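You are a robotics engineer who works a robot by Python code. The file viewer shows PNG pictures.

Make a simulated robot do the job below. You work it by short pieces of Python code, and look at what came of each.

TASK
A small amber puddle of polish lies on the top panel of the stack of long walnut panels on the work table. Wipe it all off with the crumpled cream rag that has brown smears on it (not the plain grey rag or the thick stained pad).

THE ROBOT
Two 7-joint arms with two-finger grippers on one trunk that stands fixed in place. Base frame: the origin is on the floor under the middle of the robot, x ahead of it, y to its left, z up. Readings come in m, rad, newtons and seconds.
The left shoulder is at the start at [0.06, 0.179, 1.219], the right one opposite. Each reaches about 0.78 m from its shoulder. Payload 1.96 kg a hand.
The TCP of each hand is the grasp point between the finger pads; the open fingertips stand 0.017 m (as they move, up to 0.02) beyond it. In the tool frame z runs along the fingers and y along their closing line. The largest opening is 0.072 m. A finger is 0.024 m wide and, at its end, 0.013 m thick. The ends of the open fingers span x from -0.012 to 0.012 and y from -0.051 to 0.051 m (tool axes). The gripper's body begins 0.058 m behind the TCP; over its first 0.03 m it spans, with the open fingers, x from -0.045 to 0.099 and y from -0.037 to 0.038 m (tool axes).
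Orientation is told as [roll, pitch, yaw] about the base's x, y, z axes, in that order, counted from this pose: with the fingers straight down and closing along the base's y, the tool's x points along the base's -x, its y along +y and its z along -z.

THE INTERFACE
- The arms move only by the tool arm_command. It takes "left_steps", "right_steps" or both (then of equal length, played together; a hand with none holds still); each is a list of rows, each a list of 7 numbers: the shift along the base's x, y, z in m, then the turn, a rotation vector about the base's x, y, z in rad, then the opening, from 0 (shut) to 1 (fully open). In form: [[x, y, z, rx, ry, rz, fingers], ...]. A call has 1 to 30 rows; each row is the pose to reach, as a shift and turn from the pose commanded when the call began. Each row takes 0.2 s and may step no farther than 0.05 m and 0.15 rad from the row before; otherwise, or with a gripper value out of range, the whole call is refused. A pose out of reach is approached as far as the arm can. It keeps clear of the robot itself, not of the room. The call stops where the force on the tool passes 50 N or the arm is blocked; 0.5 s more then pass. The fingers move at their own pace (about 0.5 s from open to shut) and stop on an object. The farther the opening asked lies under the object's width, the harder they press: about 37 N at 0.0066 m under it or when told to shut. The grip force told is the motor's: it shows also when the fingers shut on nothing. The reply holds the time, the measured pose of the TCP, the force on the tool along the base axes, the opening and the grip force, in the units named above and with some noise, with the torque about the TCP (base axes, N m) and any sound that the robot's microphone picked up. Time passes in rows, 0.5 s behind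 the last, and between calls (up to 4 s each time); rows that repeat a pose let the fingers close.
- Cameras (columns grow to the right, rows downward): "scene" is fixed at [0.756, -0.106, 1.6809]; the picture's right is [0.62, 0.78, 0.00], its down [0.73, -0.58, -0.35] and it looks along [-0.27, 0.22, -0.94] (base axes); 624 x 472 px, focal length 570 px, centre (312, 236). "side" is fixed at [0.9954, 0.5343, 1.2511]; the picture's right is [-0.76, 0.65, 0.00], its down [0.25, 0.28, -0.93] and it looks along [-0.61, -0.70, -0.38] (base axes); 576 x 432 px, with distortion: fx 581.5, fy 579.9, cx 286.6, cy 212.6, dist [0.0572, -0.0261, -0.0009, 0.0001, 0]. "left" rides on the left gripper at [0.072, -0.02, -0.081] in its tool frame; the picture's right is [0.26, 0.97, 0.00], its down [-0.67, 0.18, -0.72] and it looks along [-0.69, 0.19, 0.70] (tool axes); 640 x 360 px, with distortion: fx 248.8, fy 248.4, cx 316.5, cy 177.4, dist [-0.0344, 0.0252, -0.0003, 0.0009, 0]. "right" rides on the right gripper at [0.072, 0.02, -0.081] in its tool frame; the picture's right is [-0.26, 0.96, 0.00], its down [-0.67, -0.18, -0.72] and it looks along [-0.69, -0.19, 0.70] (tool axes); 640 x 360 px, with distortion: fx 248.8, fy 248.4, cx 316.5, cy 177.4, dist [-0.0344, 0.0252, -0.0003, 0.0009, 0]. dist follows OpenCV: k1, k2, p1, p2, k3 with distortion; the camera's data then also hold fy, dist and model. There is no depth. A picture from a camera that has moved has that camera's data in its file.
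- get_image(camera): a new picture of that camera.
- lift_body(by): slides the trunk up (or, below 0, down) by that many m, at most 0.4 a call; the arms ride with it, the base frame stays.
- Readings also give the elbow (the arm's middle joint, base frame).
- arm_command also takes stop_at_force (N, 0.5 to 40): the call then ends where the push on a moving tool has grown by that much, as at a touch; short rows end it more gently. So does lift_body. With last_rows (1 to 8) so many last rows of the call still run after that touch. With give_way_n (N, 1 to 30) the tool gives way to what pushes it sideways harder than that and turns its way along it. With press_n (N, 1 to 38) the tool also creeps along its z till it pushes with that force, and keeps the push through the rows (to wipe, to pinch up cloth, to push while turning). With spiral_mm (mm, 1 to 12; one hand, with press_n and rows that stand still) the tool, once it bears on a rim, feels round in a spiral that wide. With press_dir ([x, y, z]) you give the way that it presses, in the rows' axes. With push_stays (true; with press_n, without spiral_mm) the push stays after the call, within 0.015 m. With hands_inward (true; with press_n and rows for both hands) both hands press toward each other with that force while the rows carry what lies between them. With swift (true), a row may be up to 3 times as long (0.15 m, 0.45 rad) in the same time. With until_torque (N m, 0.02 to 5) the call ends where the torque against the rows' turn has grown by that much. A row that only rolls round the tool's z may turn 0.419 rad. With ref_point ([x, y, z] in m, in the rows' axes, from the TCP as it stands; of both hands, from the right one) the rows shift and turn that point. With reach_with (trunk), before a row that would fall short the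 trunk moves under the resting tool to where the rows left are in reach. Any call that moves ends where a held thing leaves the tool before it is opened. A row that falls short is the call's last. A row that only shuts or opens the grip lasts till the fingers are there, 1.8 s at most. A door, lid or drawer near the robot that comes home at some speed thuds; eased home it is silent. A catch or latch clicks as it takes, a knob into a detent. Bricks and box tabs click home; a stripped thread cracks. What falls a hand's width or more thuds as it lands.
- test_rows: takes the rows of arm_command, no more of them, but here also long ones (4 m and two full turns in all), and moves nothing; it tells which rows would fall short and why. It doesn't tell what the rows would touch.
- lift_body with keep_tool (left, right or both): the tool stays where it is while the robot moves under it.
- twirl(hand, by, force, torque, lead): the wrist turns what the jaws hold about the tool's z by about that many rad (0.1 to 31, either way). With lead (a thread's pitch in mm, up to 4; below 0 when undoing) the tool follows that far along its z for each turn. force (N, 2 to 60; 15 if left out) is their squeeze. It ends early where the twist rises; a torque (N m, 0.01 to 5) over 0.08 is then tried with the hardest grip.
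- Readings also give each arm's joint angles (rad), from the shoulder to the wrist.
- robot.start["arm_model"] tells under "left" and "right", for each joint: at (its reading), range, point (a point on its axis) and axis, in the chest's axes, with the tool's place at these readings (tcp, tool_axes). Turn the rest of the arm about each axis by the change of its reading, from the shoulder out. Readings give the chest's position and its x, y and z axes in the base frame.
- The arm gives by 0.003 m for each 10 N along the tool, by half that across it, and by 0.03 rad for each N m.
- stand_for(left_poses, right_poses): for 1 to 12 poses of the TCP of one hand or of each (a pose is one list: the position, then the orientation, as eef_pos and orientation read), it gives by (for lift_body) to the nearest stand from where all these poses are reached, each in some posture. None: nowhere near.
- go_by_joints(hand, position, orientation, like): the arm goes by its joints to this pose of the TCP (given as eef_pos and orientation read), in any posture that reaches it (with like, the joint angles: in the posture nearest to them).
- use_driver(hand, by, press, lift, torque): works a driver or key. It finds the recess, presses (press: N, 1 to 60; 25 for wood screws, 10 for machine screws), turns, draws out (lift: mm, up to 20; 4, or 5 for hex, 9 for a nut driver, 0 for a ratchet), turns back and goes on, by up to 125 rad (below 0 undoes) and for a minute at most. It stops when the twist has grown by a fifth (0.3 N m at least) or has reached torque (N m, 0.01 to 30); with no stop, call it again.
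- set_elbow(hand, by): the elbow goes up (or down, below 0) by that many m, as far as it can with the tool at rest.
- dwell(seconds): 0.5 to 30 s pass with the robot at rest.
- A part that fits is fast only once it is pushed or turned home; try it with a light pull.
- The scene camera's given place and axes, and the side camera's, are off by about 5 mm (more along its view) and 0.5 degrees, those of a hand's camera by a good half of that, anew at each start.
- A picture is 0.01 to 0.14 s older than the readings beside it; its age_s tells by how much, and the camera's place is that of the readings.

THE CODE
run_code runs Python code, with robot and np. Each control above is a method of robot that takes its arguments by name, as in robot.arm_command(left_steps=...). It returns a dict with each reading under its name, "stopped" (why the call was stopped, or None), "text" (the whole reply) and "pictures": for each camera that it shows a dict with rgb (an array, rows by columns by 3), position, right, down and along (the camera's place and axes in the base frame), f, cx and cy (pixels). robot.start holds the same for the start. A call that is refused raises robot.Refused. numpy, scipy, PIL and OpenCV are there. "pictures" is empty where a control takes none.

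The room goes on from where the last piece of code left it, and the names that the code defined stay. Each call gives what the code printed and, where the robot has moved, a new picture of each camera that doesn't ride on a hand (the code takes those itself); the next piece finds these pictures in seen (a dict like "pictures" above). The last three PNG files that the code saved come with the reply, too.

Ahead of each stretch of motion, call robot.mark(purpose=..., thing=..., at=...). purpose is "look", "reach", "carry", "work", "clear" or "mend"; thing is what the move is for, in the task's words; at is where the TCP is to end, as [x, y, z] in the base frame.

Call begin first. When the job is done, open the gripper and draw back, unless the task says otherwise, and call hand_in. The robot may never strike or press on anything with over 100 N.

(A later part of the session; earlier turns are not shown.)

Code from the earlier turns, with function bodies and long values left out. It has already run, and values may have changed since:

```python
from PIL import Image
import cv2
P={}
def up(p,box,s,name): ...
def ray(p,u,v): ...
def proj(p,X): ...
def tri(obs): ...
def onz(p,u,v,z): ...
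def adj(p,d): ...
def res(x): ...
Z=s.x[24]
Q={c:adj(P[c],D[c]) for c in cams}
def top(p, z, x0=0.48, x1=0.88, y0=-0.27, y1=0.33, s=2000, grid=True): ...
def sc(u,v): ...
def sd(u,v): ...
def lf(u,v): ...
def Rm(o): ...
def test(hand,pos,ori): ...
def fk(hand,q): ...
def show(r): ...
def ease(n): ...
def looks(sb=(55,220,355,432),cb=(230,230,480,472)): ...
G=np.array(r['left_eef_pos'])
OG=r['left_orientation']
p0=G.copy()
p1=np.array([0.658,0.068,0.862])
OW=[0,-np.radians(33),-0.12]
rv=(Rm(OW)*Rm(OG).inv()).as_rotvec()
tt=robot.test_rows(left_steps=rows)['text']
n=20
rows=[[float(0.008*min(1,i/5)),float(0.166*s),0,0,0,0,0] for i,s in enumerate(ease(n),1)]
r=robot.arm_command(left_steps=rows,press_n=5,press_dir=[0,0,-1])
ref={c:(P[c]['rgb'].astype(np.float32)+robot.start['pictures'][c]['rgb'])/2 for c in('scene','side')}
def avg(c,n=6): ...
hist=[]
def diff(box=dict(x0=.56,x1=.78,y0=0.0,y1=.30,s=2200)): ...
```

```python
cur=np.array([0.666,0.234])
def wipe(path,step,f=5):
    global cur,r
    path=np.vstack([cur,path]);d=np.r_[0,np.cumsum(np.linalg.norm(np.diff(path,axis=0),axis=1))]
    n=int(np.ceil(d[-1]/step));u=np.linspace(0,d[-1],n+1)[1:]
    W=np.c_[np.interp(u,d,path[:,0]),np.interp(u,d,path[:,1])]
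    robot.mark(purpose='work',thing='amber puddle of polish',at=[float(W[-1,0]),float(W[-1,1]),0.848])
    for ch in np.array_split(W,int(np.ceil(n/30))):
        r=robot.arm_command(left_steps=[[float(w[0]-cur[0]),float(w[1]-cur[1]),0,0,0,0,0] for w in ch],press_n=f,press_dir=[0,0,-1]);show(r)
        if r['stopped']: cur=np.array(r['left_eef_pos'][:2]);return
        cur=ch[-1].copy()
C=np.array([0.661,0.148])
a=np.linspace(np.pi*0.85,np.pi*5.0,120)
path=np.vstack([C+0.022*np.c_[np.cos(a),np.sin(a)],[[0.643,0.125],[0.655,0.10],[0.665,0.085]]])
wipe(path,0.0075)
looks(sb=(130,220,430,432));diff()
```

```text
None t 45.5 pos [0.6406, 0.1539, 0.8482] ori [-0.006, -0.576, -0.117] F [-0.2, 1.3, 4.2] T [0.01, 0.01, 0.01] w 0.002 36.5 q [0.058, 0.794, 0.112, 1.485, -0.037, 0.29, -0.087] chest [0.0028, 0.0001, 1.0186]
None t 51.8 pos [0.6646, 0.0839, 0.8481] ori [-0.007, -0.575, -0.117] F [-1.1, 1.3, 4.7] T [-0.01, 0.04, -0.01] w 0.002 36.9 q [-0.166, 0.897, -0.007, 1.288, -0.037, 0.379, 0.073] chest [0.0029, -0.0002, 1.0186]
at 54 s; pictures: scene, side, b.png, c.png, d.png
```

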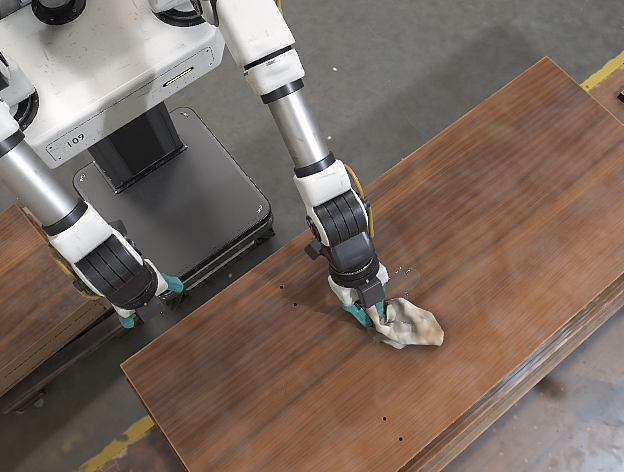

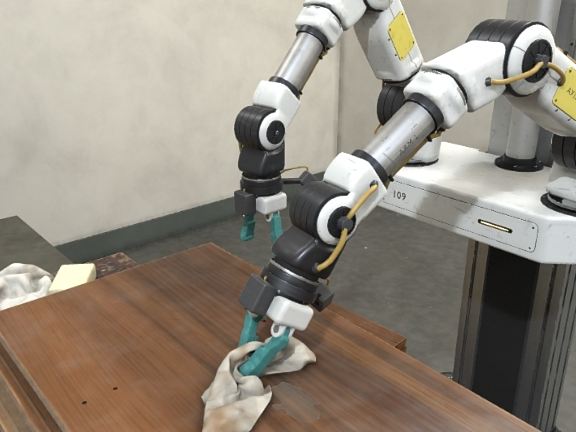

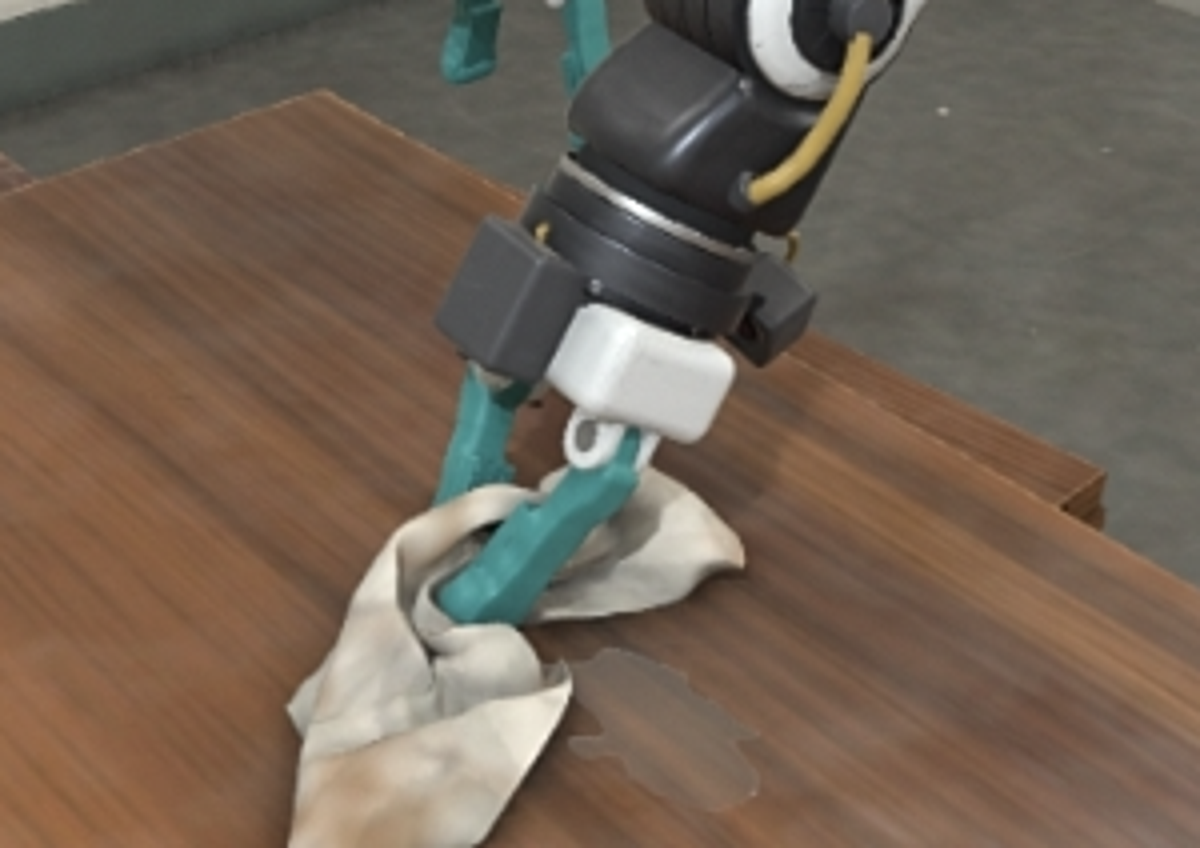

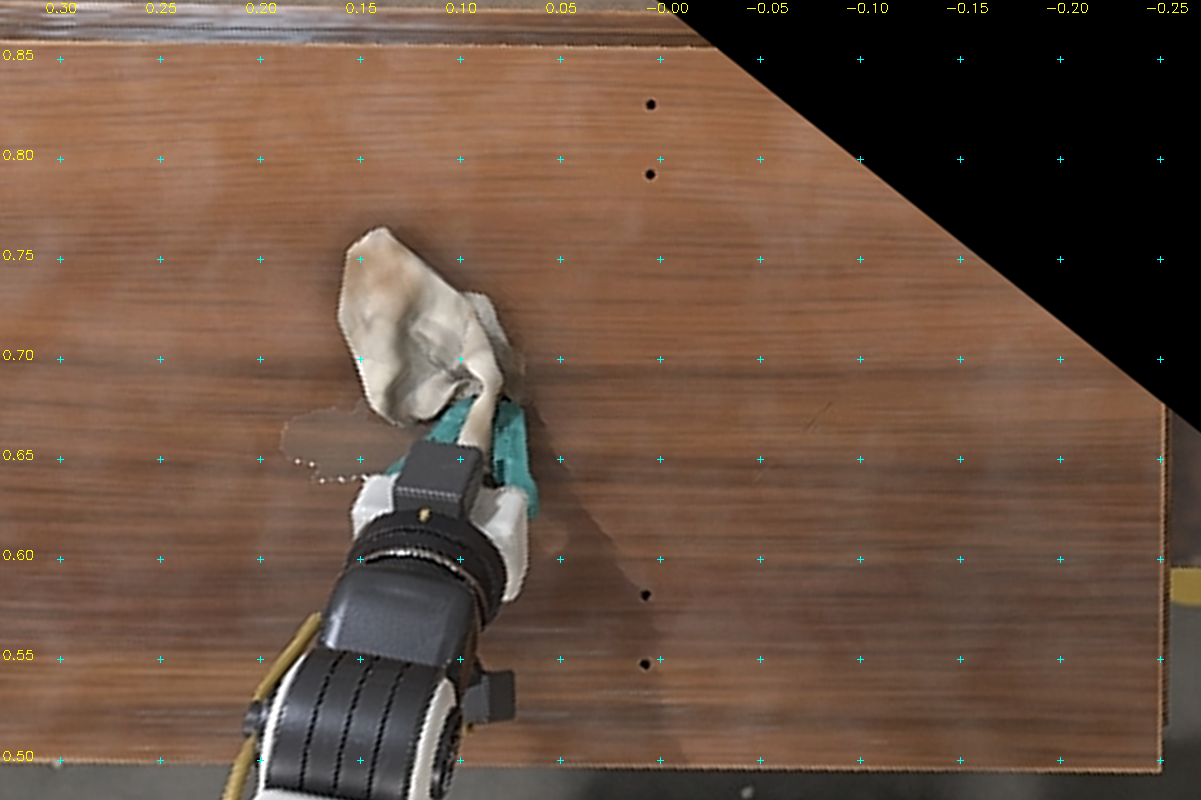

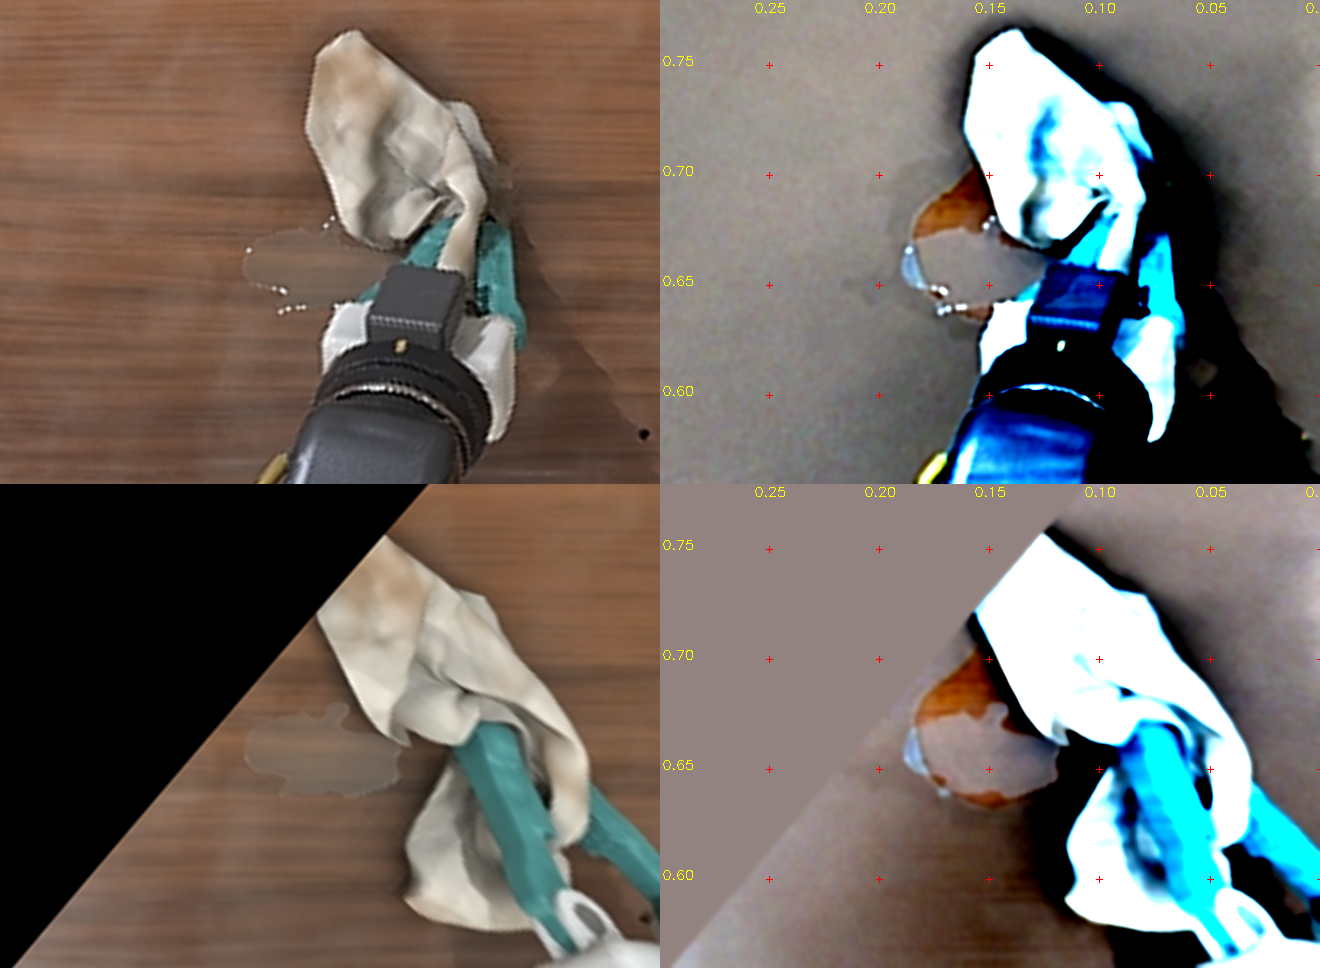

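```python
a=np.linspace(0,np.pi*5.0,150)
path=np.vstack([[[0.657,0.12]],np.array([0.636,0.155])+np.c_[0.018*np.cos(a),0.032*np.sin(a)],[[0.62,0.13],[0.63,0.10],[0.64,0.075]]])
wipe(path,0.009)
looks(sb=(130,220,430,432));diff()
```

```text
None t 59.2 pos [0.633, 0.1226, 0.8495] ori [-0.006, -0.575, -0.115] F [-1.4, 1.0, 3.3] T [-0.02, -0.01, 0.01] w 0.002 37.1 q [-0.059, 0.773, 0.042, 1.52, -0.014, 0.274, -0.024] chest [0.0027, 0.0, 1.0186]
None t 63.9 pos [0.6525, 0.1381, 0.8479] ori [-0.007, -0.574, -0.117] F [-0.9, -1.1, 3.9] T [-0.06, 0.04, -0.01] w 0.002 37.0 q [-0.01, 0.833, 0.066, 1.412, 0.0, 0.325, -0.079] chest [0.0028, -0.0001, 1.0186]
None t 68.3 pos [0.6397, 0.0738, 0.8488] ori [-0.005, -0.576, -0.118] F [-0.6, 0.8, 4.1] T [-0.06, 0.02, -0.03] w 0.002 36.7 q [-0.23, 0.819, -0.059, 1.436, 0.005, 0.311, 0.079] chest [0.0028, -0.0002, 1.0186]
at 71 s; pictures: scene, side, b.png, c.png, d.png
```

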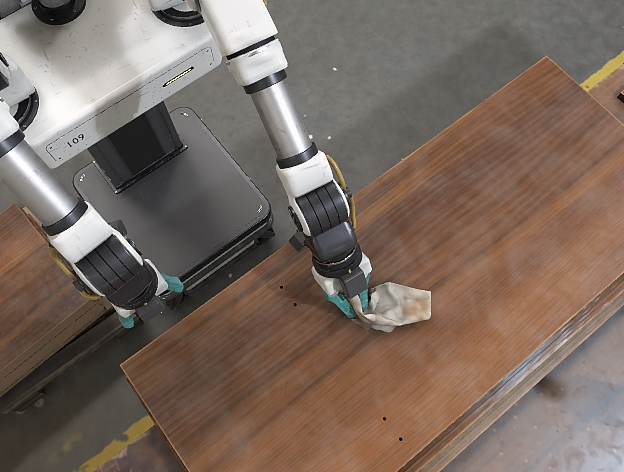

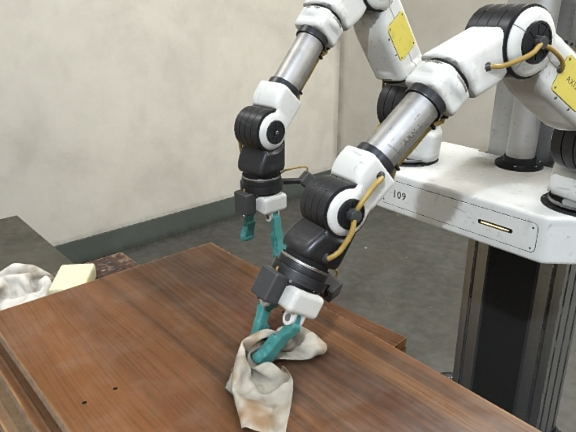

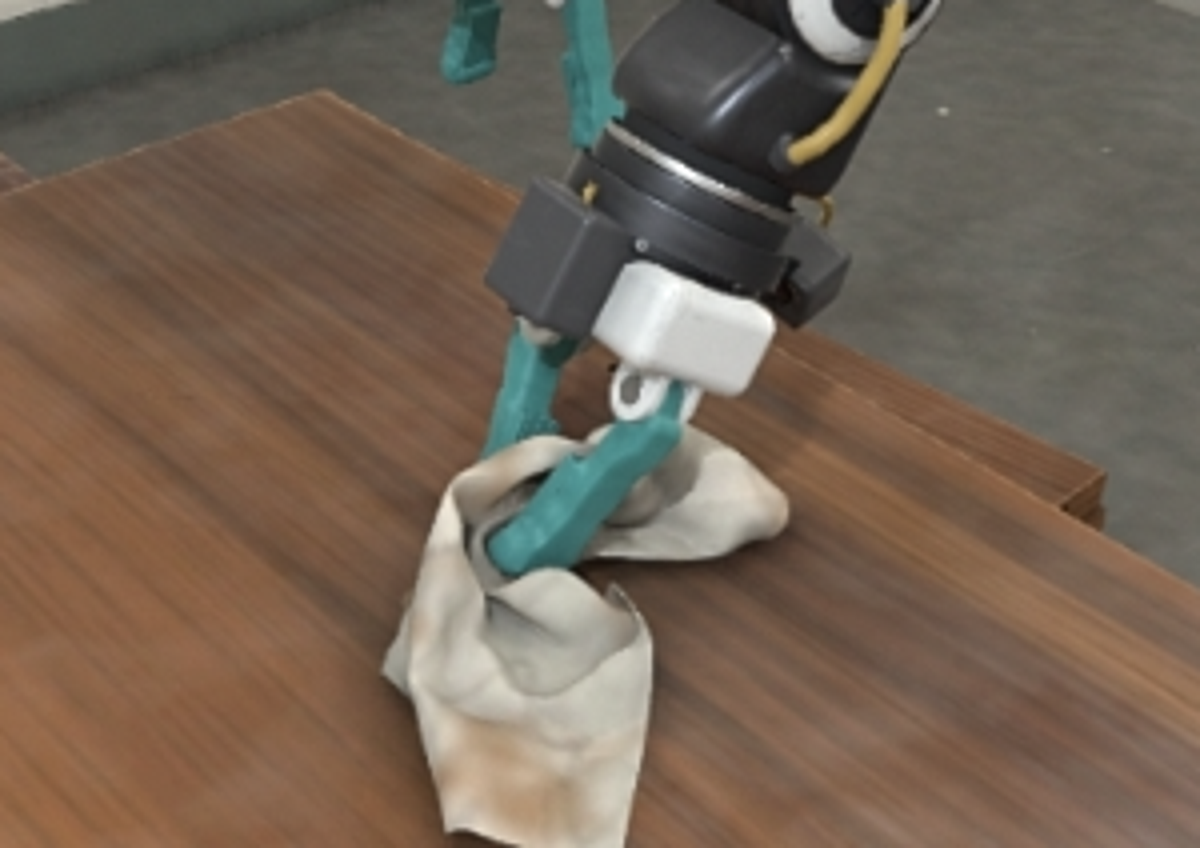

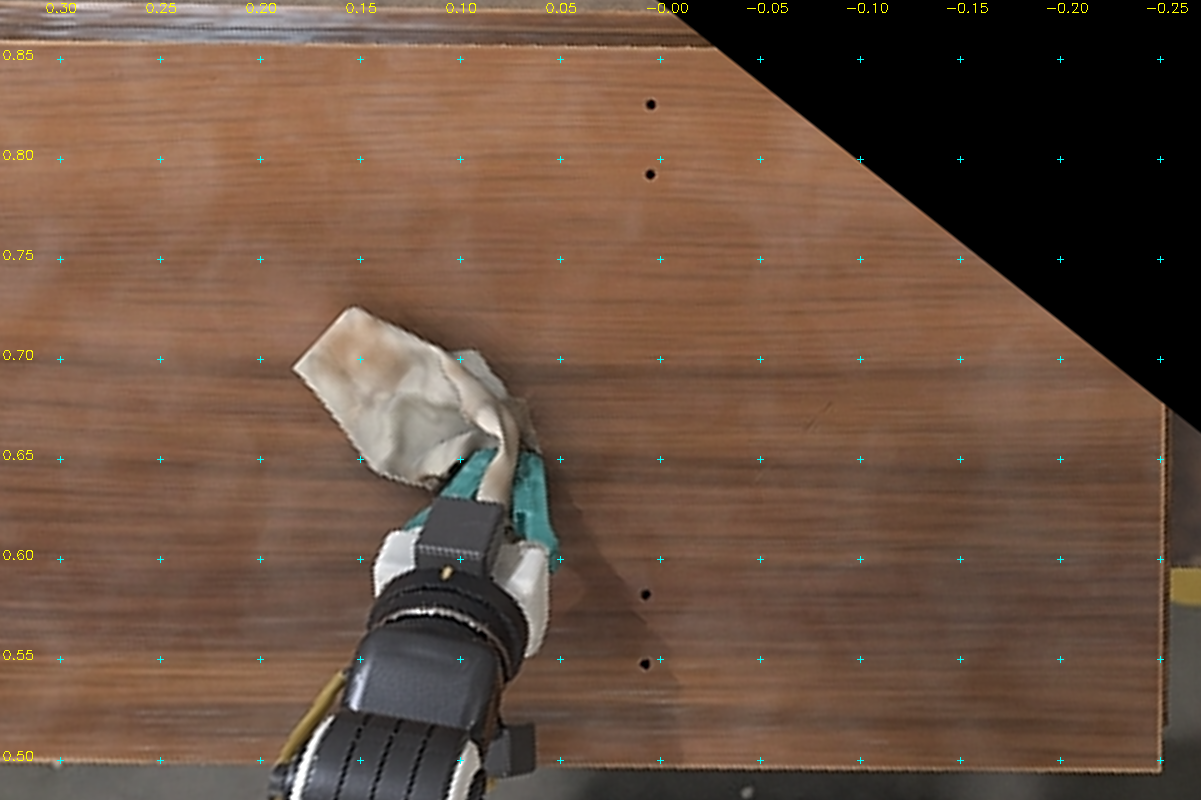

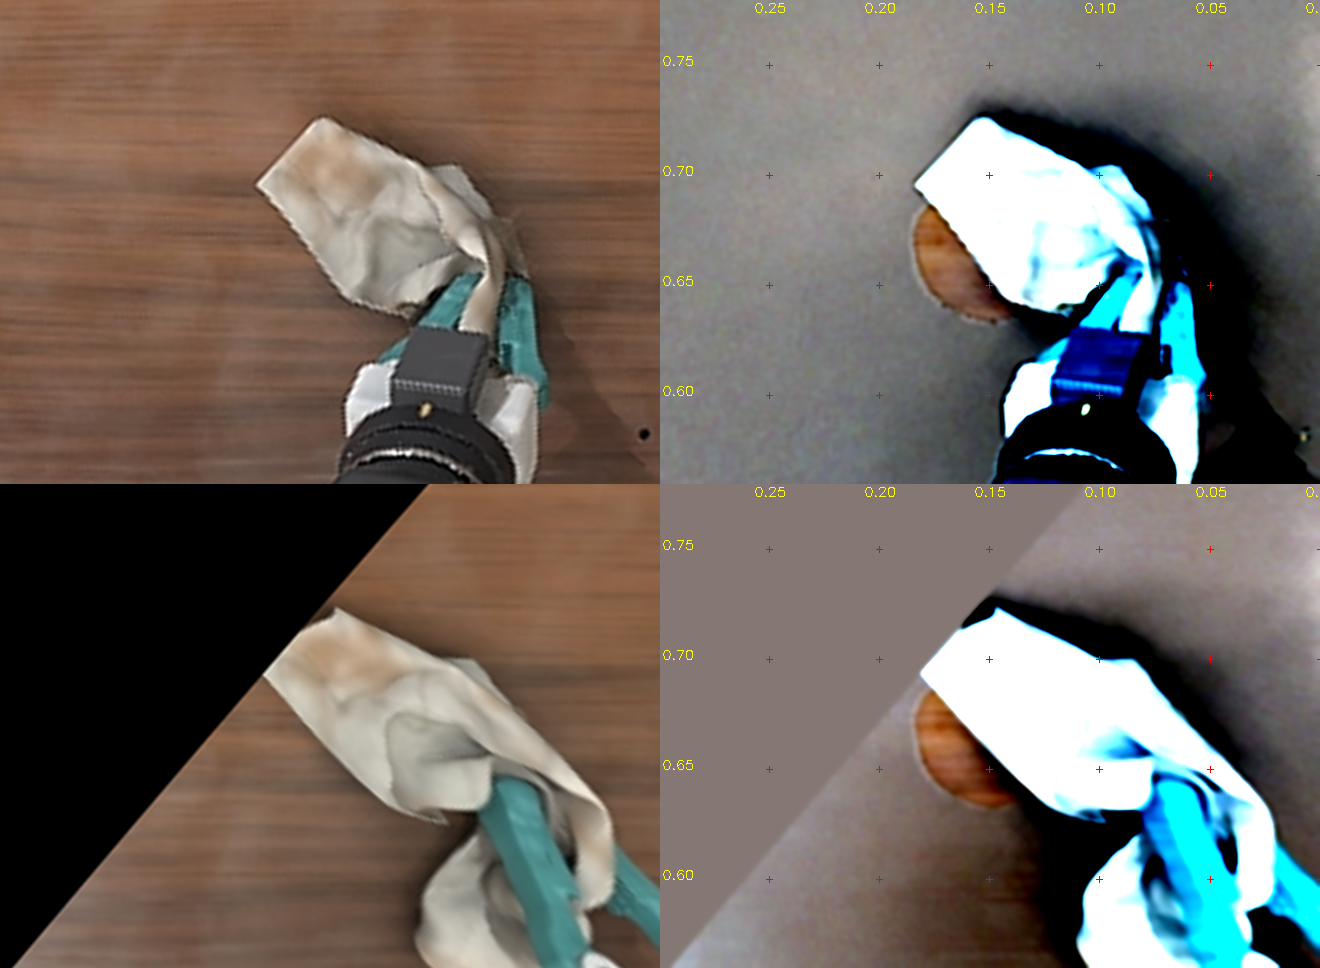

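```python
p0=np.array(r['left_eef_pos']);p1=np.array([0.69,-0.045,0.92]);O1=[0,-np.radians(39),-0.36]
robot.mark(purpose='carry',thing='crumpled cream rag with brown smears',at=p1.tolist())
rv=(Rm(O1)*Rm(r['left_orientation']).inv()).as_rotvec()
rows=[]
for t in np.arange(1,11)/10:
    s=3*t*t-2*t**3; s=s**1.3
    d=(p1-p0)*s; d[2]=(p1-p0)[2]*(1-(1-t)**3)
    rows.append([*map(float,d),*map(float,rv*s),0])
print(robot.test_rows(left_steps=rows)['text'])
r=robot.arm_command(left_steps=rows);show(r)
looks(sb=(70,200,370,432));diff()
```

```text
every row is in reach
None t 73.6 pos [0.6905, -0.0455, 0.9169] ori [-0.001, -0.68, -0.359] F [-0.5, 1.0, -0.6] T [0.01, -0.03, 0.03] w 0.002 36.6 q [-0.318, 0.974, 0.04, 0.955, -0.023, 0.531, -0.016] chest [0.0021, -0.0012, 1.0184]
at 76 s; pictures: scene, side, b.png, c.png, d.png
```

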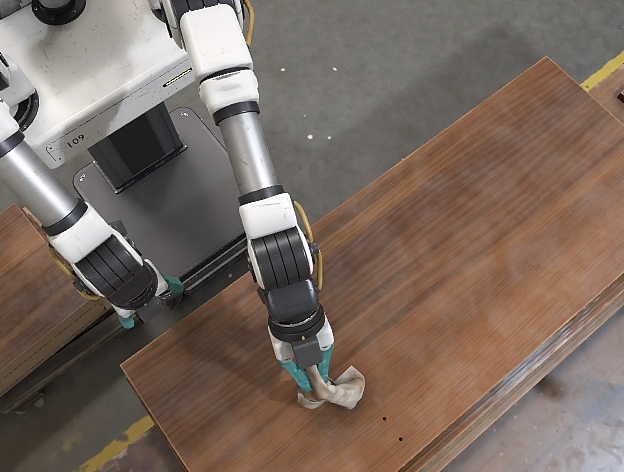

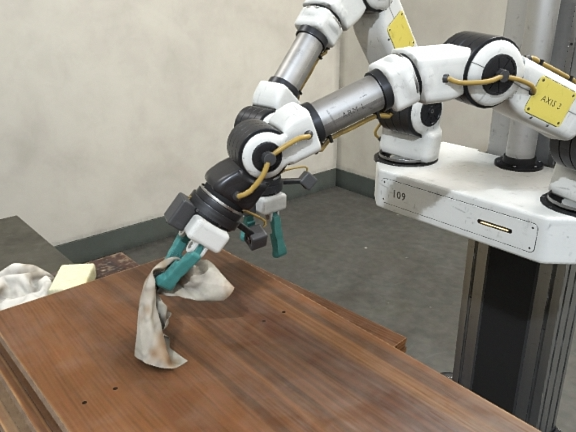

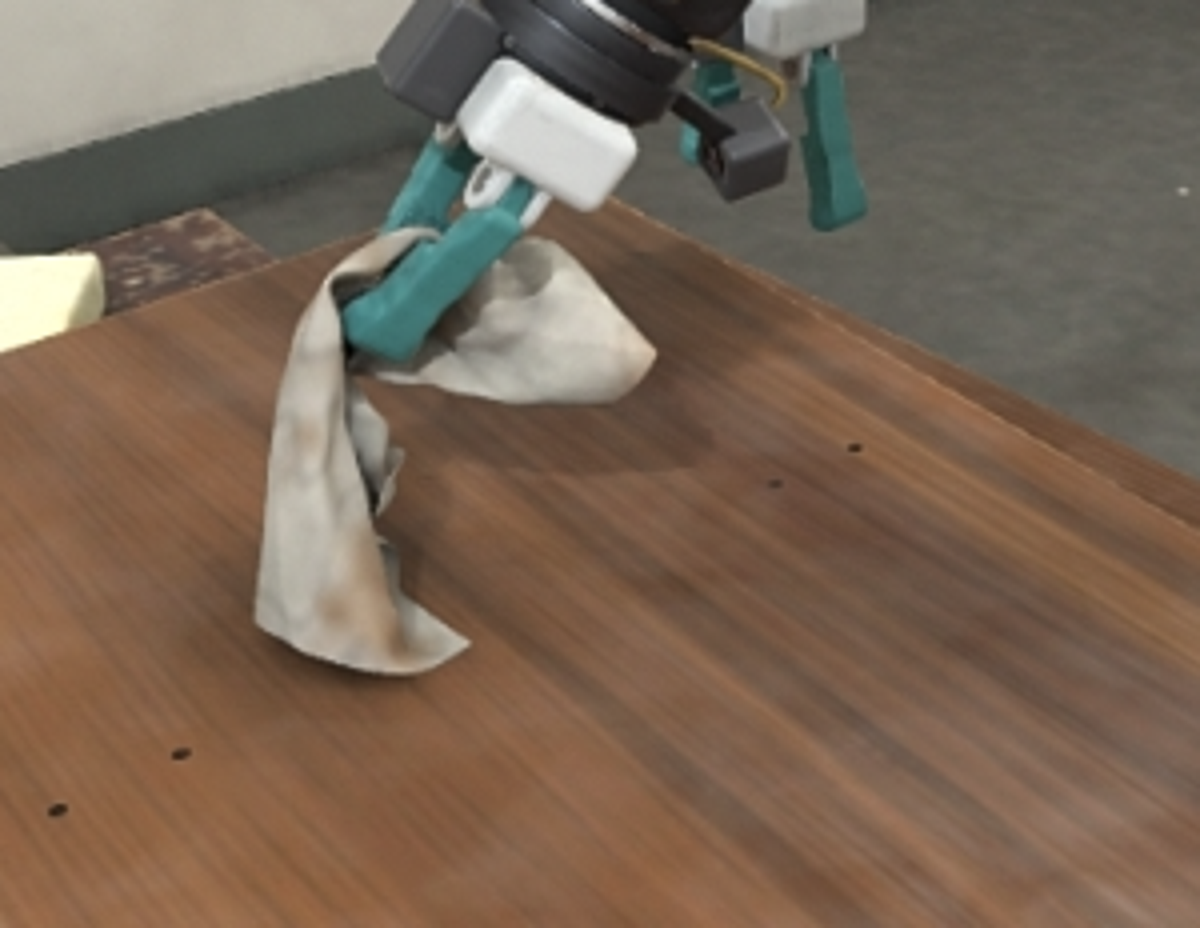

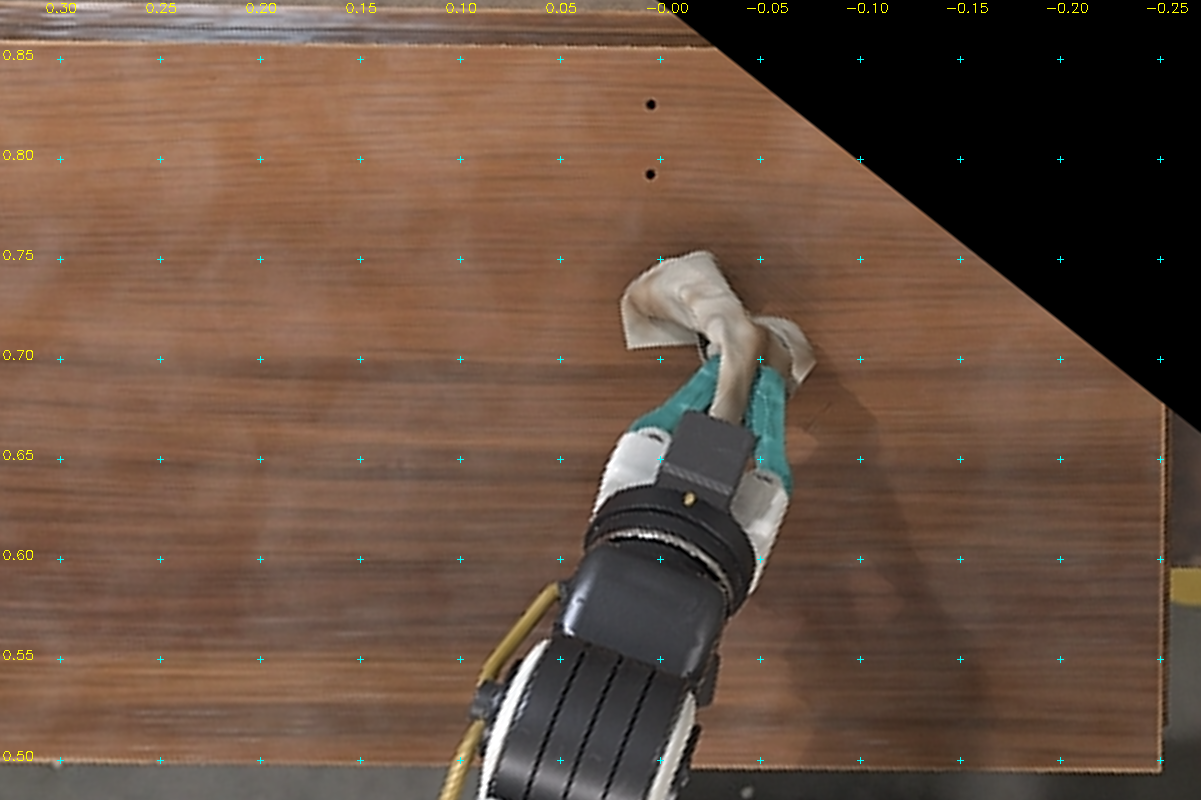

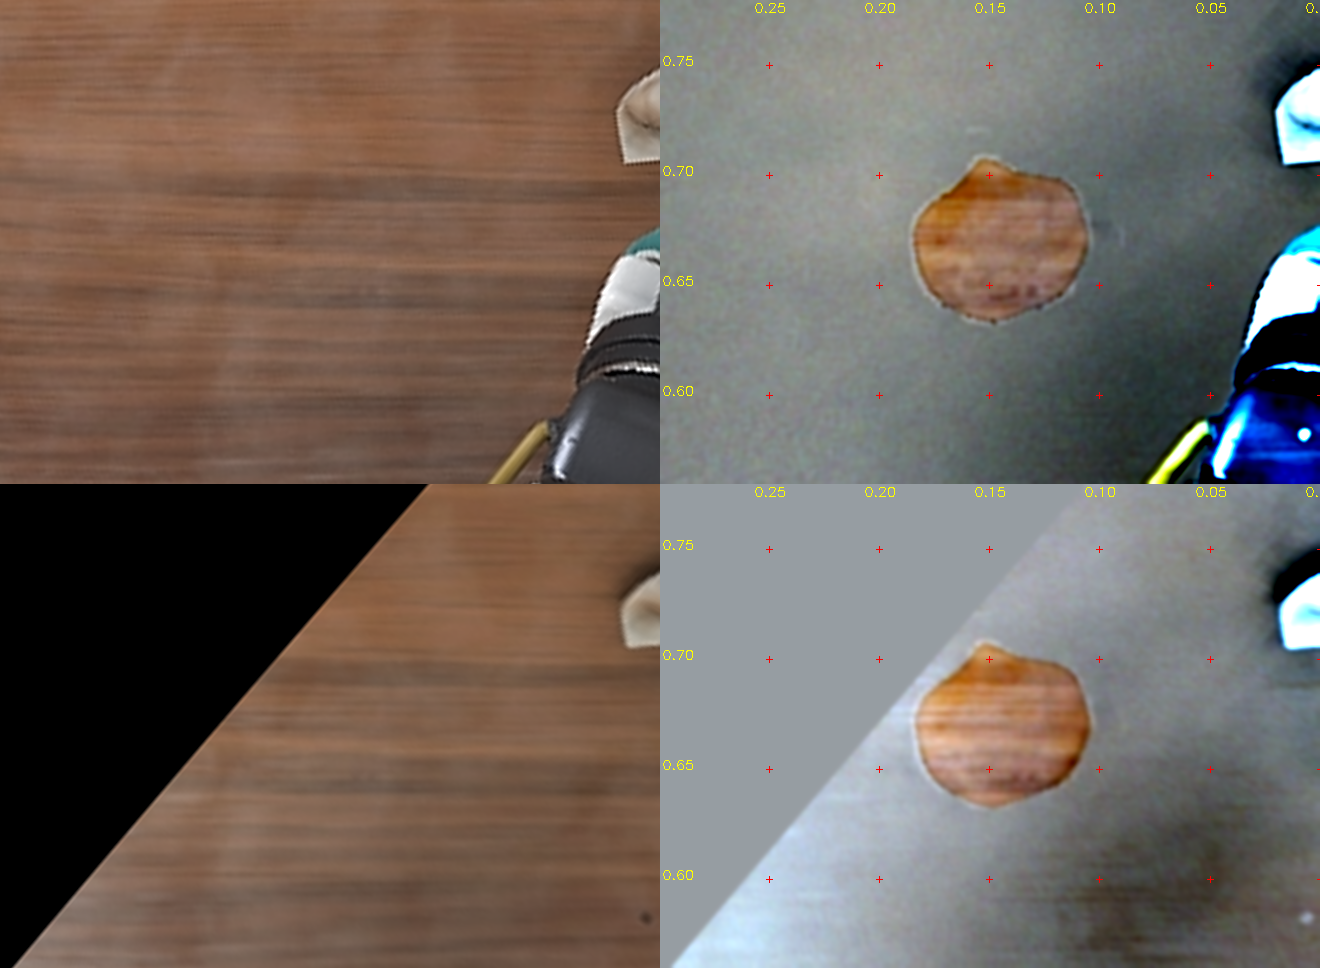

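```python
box=dict(x0=.60,x1=.73,y0=0.07,y1=.21,s=4500)
out=[]
for c in('scene','side'):
    a=avg(c,12)
    A=top(dict(Q[c],rgb=a),Z,grid=False,**box);B=top(dict(Q[c],rgb=ref[c]),Z,grid=False,**box)
    xs=box['x1']-np.arange(A.shape[0])/box['s'];ys=box['y1']-np.arange(A.shape[1])/box['s']
    X,Y=np.meshgrid(xs,ys,indexing='ij');m=np.hypot(X-.668,Y-.145)<.03
    Ag=cv2.GaussianBlur(A,(0,0),3).mean(-1);Bg=cv2.GaussianBlur(B,(0,0),3).mean(-1)
    M=np.stack([Ag,np.ones_like(X),X,Y],-1);co=np.linalg.lstsq(M[m],Bg[m],rcond=None)[0];print(co)
    res_=np.clip(128+(M@co-Bg)*18,0,255).astype(np.uint8)
    E=np.clip((A-A[m].mean(0))*4+128,0,255).astype(np.uint8)
    out.append(np.hstack([E,np.dstack([res_]*3)]))
Image.fromarray(np.vstack(out)).save('a.png')
Rr=robot.get_image(camera='right')['pictures']['right'];Image.fromarray(Rr['rgb'][::-1,::-1]).resize((1280,720),Image.BICUBIC).save('b.png')
up(dict(rgb=avg('scene').astype(np.uint8)),(355,250,445,335),11,'c.png')
```

```text
[  0.6094  58.8461 -19.3221 -50.7578]
[   0.5438  133.669   -91.3537 -161.7663]
at 83 s; pictures: a.png, b.png, c.png
```

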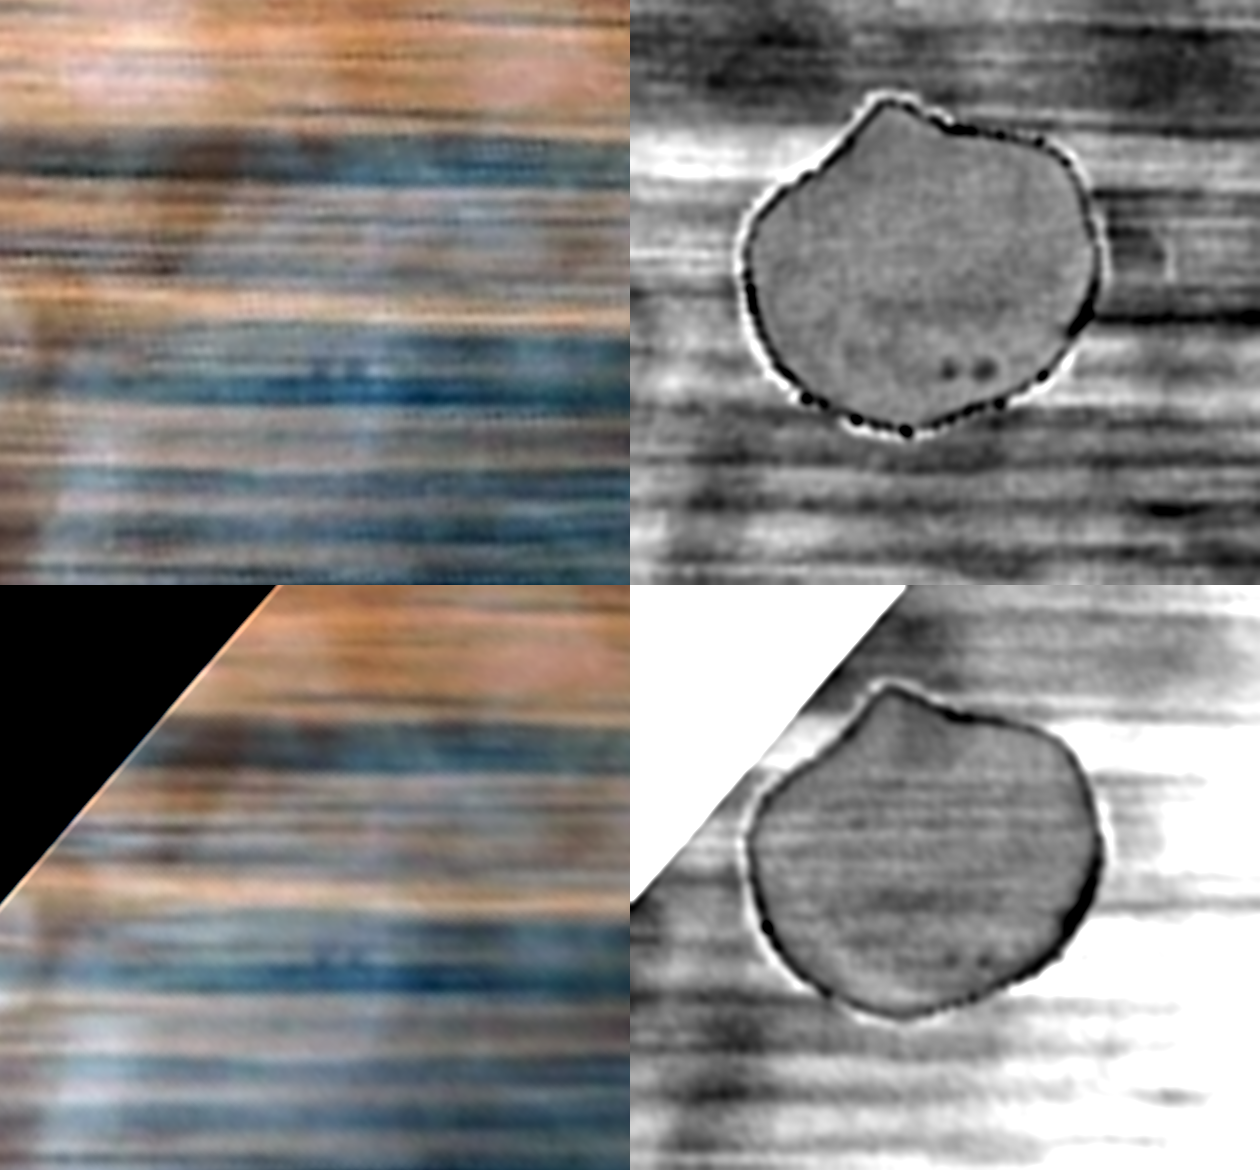

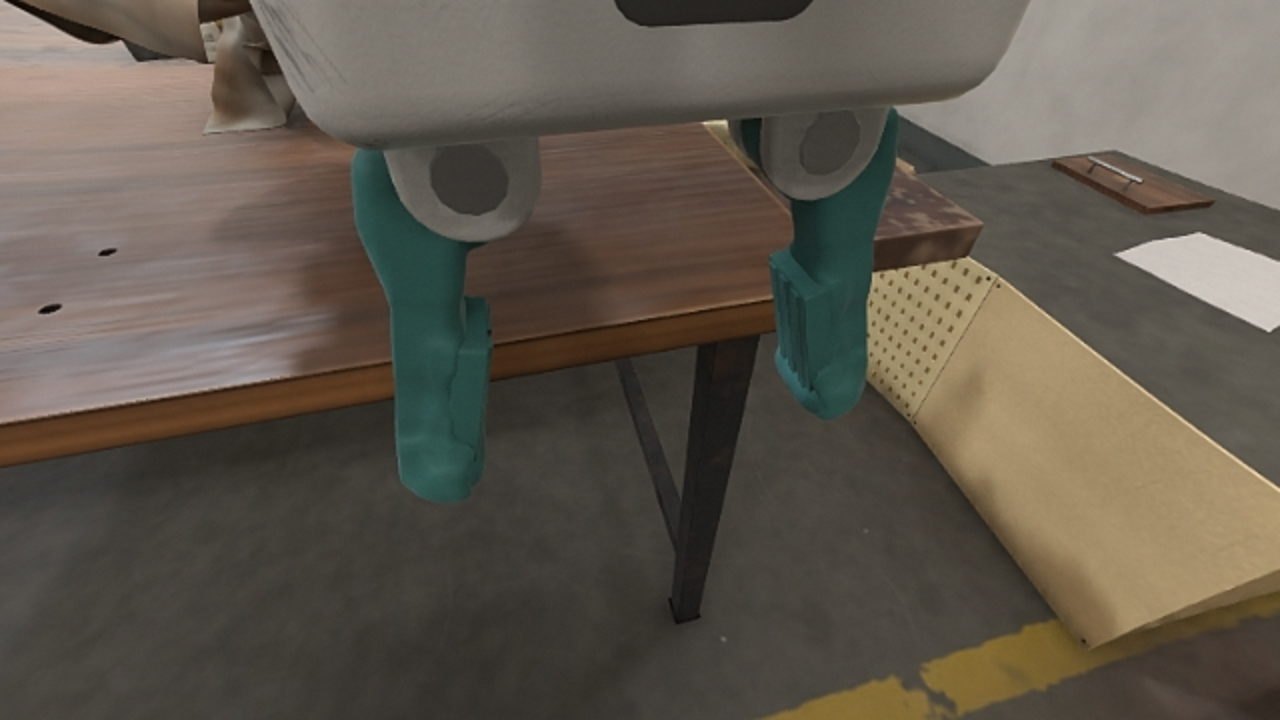

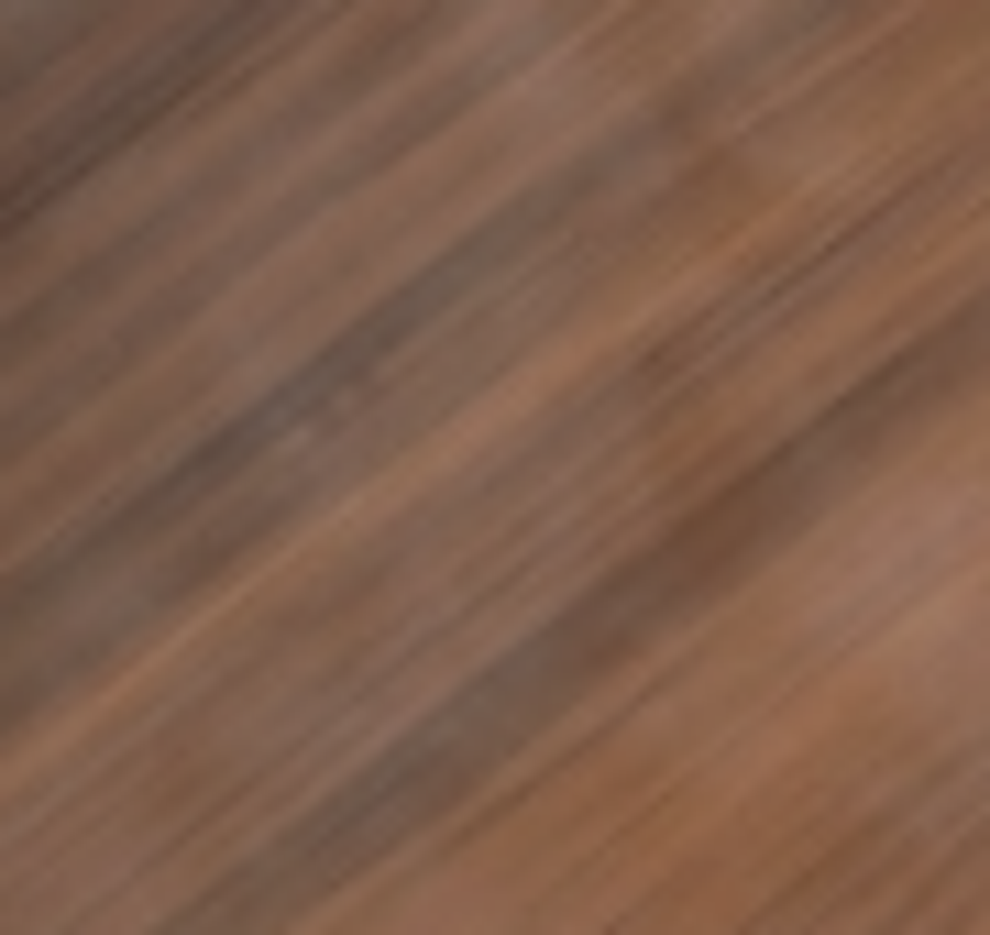

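```python
box=dict(x0=.54,x1=.79,y0=0.02,y1=.29,s=2400)
now=avg('scene',30)
out=[]
for a in (hist[-1]['scene'],now):
    A=top(dict(Q['scene'],rgb=a),Z,grid=False,**box);B=top(dict(Q['scene'],rgb=ref['scene']),Z,grid=False,**box)
    xs=box['x1']-np.arange(A.shape[0])/box['s'];ys=box['y1']-np.arange(A.shape[1])/box['s']
    X,Y=np.meshgrid(xs,ys,indexing='ij');m=np.hypot(X-.668,Y-.145)<.03;mo=np.hypot(X-.668,Y-.145)>.043
    Ag=cv2.GaussianBlur(A,(0,0),2).mean(-1);Bg=cv2.GaussianBlur(B,(0,0),2).mean(-1)
    d=np.log(np.maximum(Ag,1)/Bg);w=(mo&(abs(d)<.2)).astype(np.float32)
    d=d-cv2.GaussianBlur(d*w,(0,0),35)/np.maximum(cv2.GaussianBlur(w,(0,0),35),1e-3)
    M=np.stack([Ag,np.ones_like(X),X,Y],-1);co=np.linalg.lstsq(M[m],Bg[m],rcond=None)[0]
    di=(M@co-Bg)/co[0]/Ag;mi=np.hypot(X-.668,Y-.145)<.034;d[mi]=di[mi]
    print(di[np.hypot(X-.6475,Y-.131)<.002].mean(),di[np.hypot(X-.6475,Y-.139)<.002].mean())
    out.append(np.clip(128+d*2000,0,255).astype(np.uint8))
Image.fromarray(np.hstack(out)).save('a.png')
```

```text
-0.050305043209997624 -0.04474173621517083
-0.06444616275019034 -0.05610193600119792
at 89 s; pictures: a.png
```

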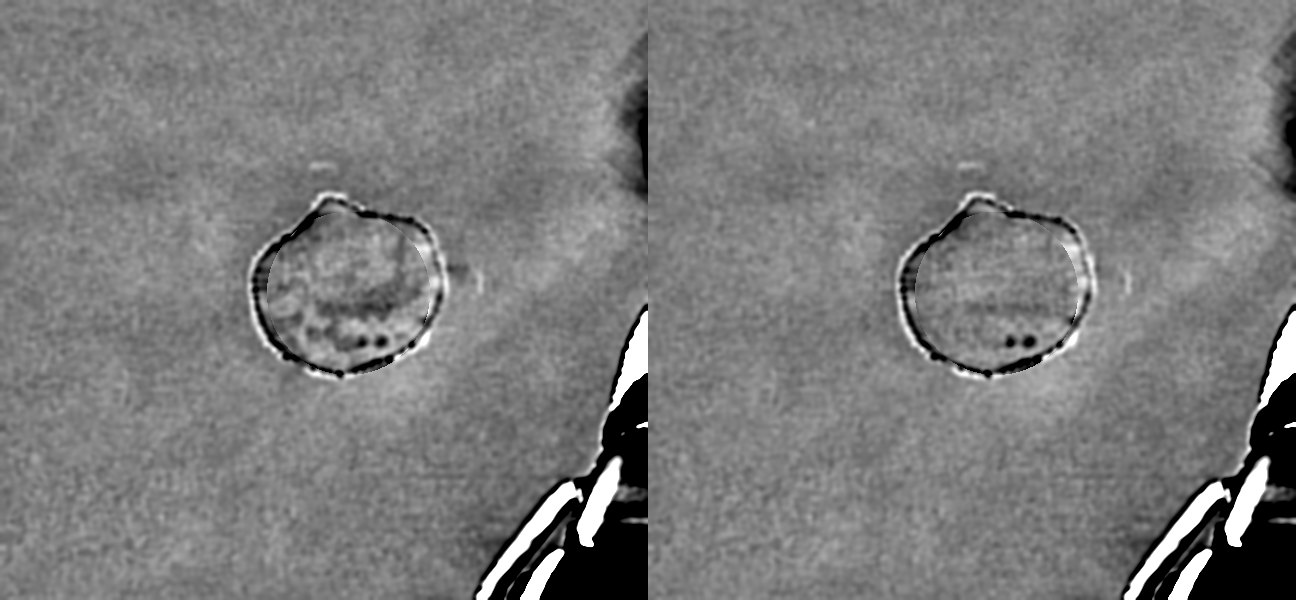

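```python
clean=now.copy()
p0=np.array(r['left_eef_pos']);p1=np.array([0.645,0.105,0.862])
robot.mark(purpose='work',thing='amber puddle of polish',at=p1.tolist())
rv=(Rm(OW)*Rm(r['left_orientation']).inv()).as_rotvec()
rows=[]
for t in np.arange(1,11)/10:
    s=3*t*t-2*t**3
    d=(p1-p0)*s; d[2]=(p1-p0)[2]*s**2
    rows.append([*map(float,d),*map(float,rv*s),0])
r=robot.arm_command(left_steps=rows);show(r)
if not r['stopped'] and abs(r['left_wrist_force'][2])<8:
    cur=np.array(r['left_eef_pos'][:2])
    a=np.linspace(0,np.pi,12)
    wipe(np.vstack([[[0.647,0.125]],np.array([0.637,0.165])+0.010*np.c_[np.cos(a),np.sin(a)],[[0.628,0.13],[0.632,0.095]]]),0.0058,f=6)
looks(sb=(130,220,430,432))
```

```text
None t 91.4 pos [0.6437, 0.1055, 0.8631] ori [0.003, -0.577, -0.127] F [1.0, -1.9, -0.2] T [0.0, 0.0, 0.03] w 0.002 37.0 q [-0.136, 0.782, -0.012, 1.445, 0.014, 0.335, -0.007] chest [0.002, -0.0008, 1.0184]
None t 97.5 pos [0.6331, 0.0956, 0.8489] ori [0.002, -0.58, -0.123] F [-0.3, 1.6, 7.1] T [0.0, -0.01, 0.01] w 0.002 37.1 q [-0.176, 0.782, -0.038, 1.504, 0.023, 0.276, 0.014] chest [0.0013, 0.0003, 1.0186]
at 98 s; pictures: scene, side, a.png, b.png, c.png
```

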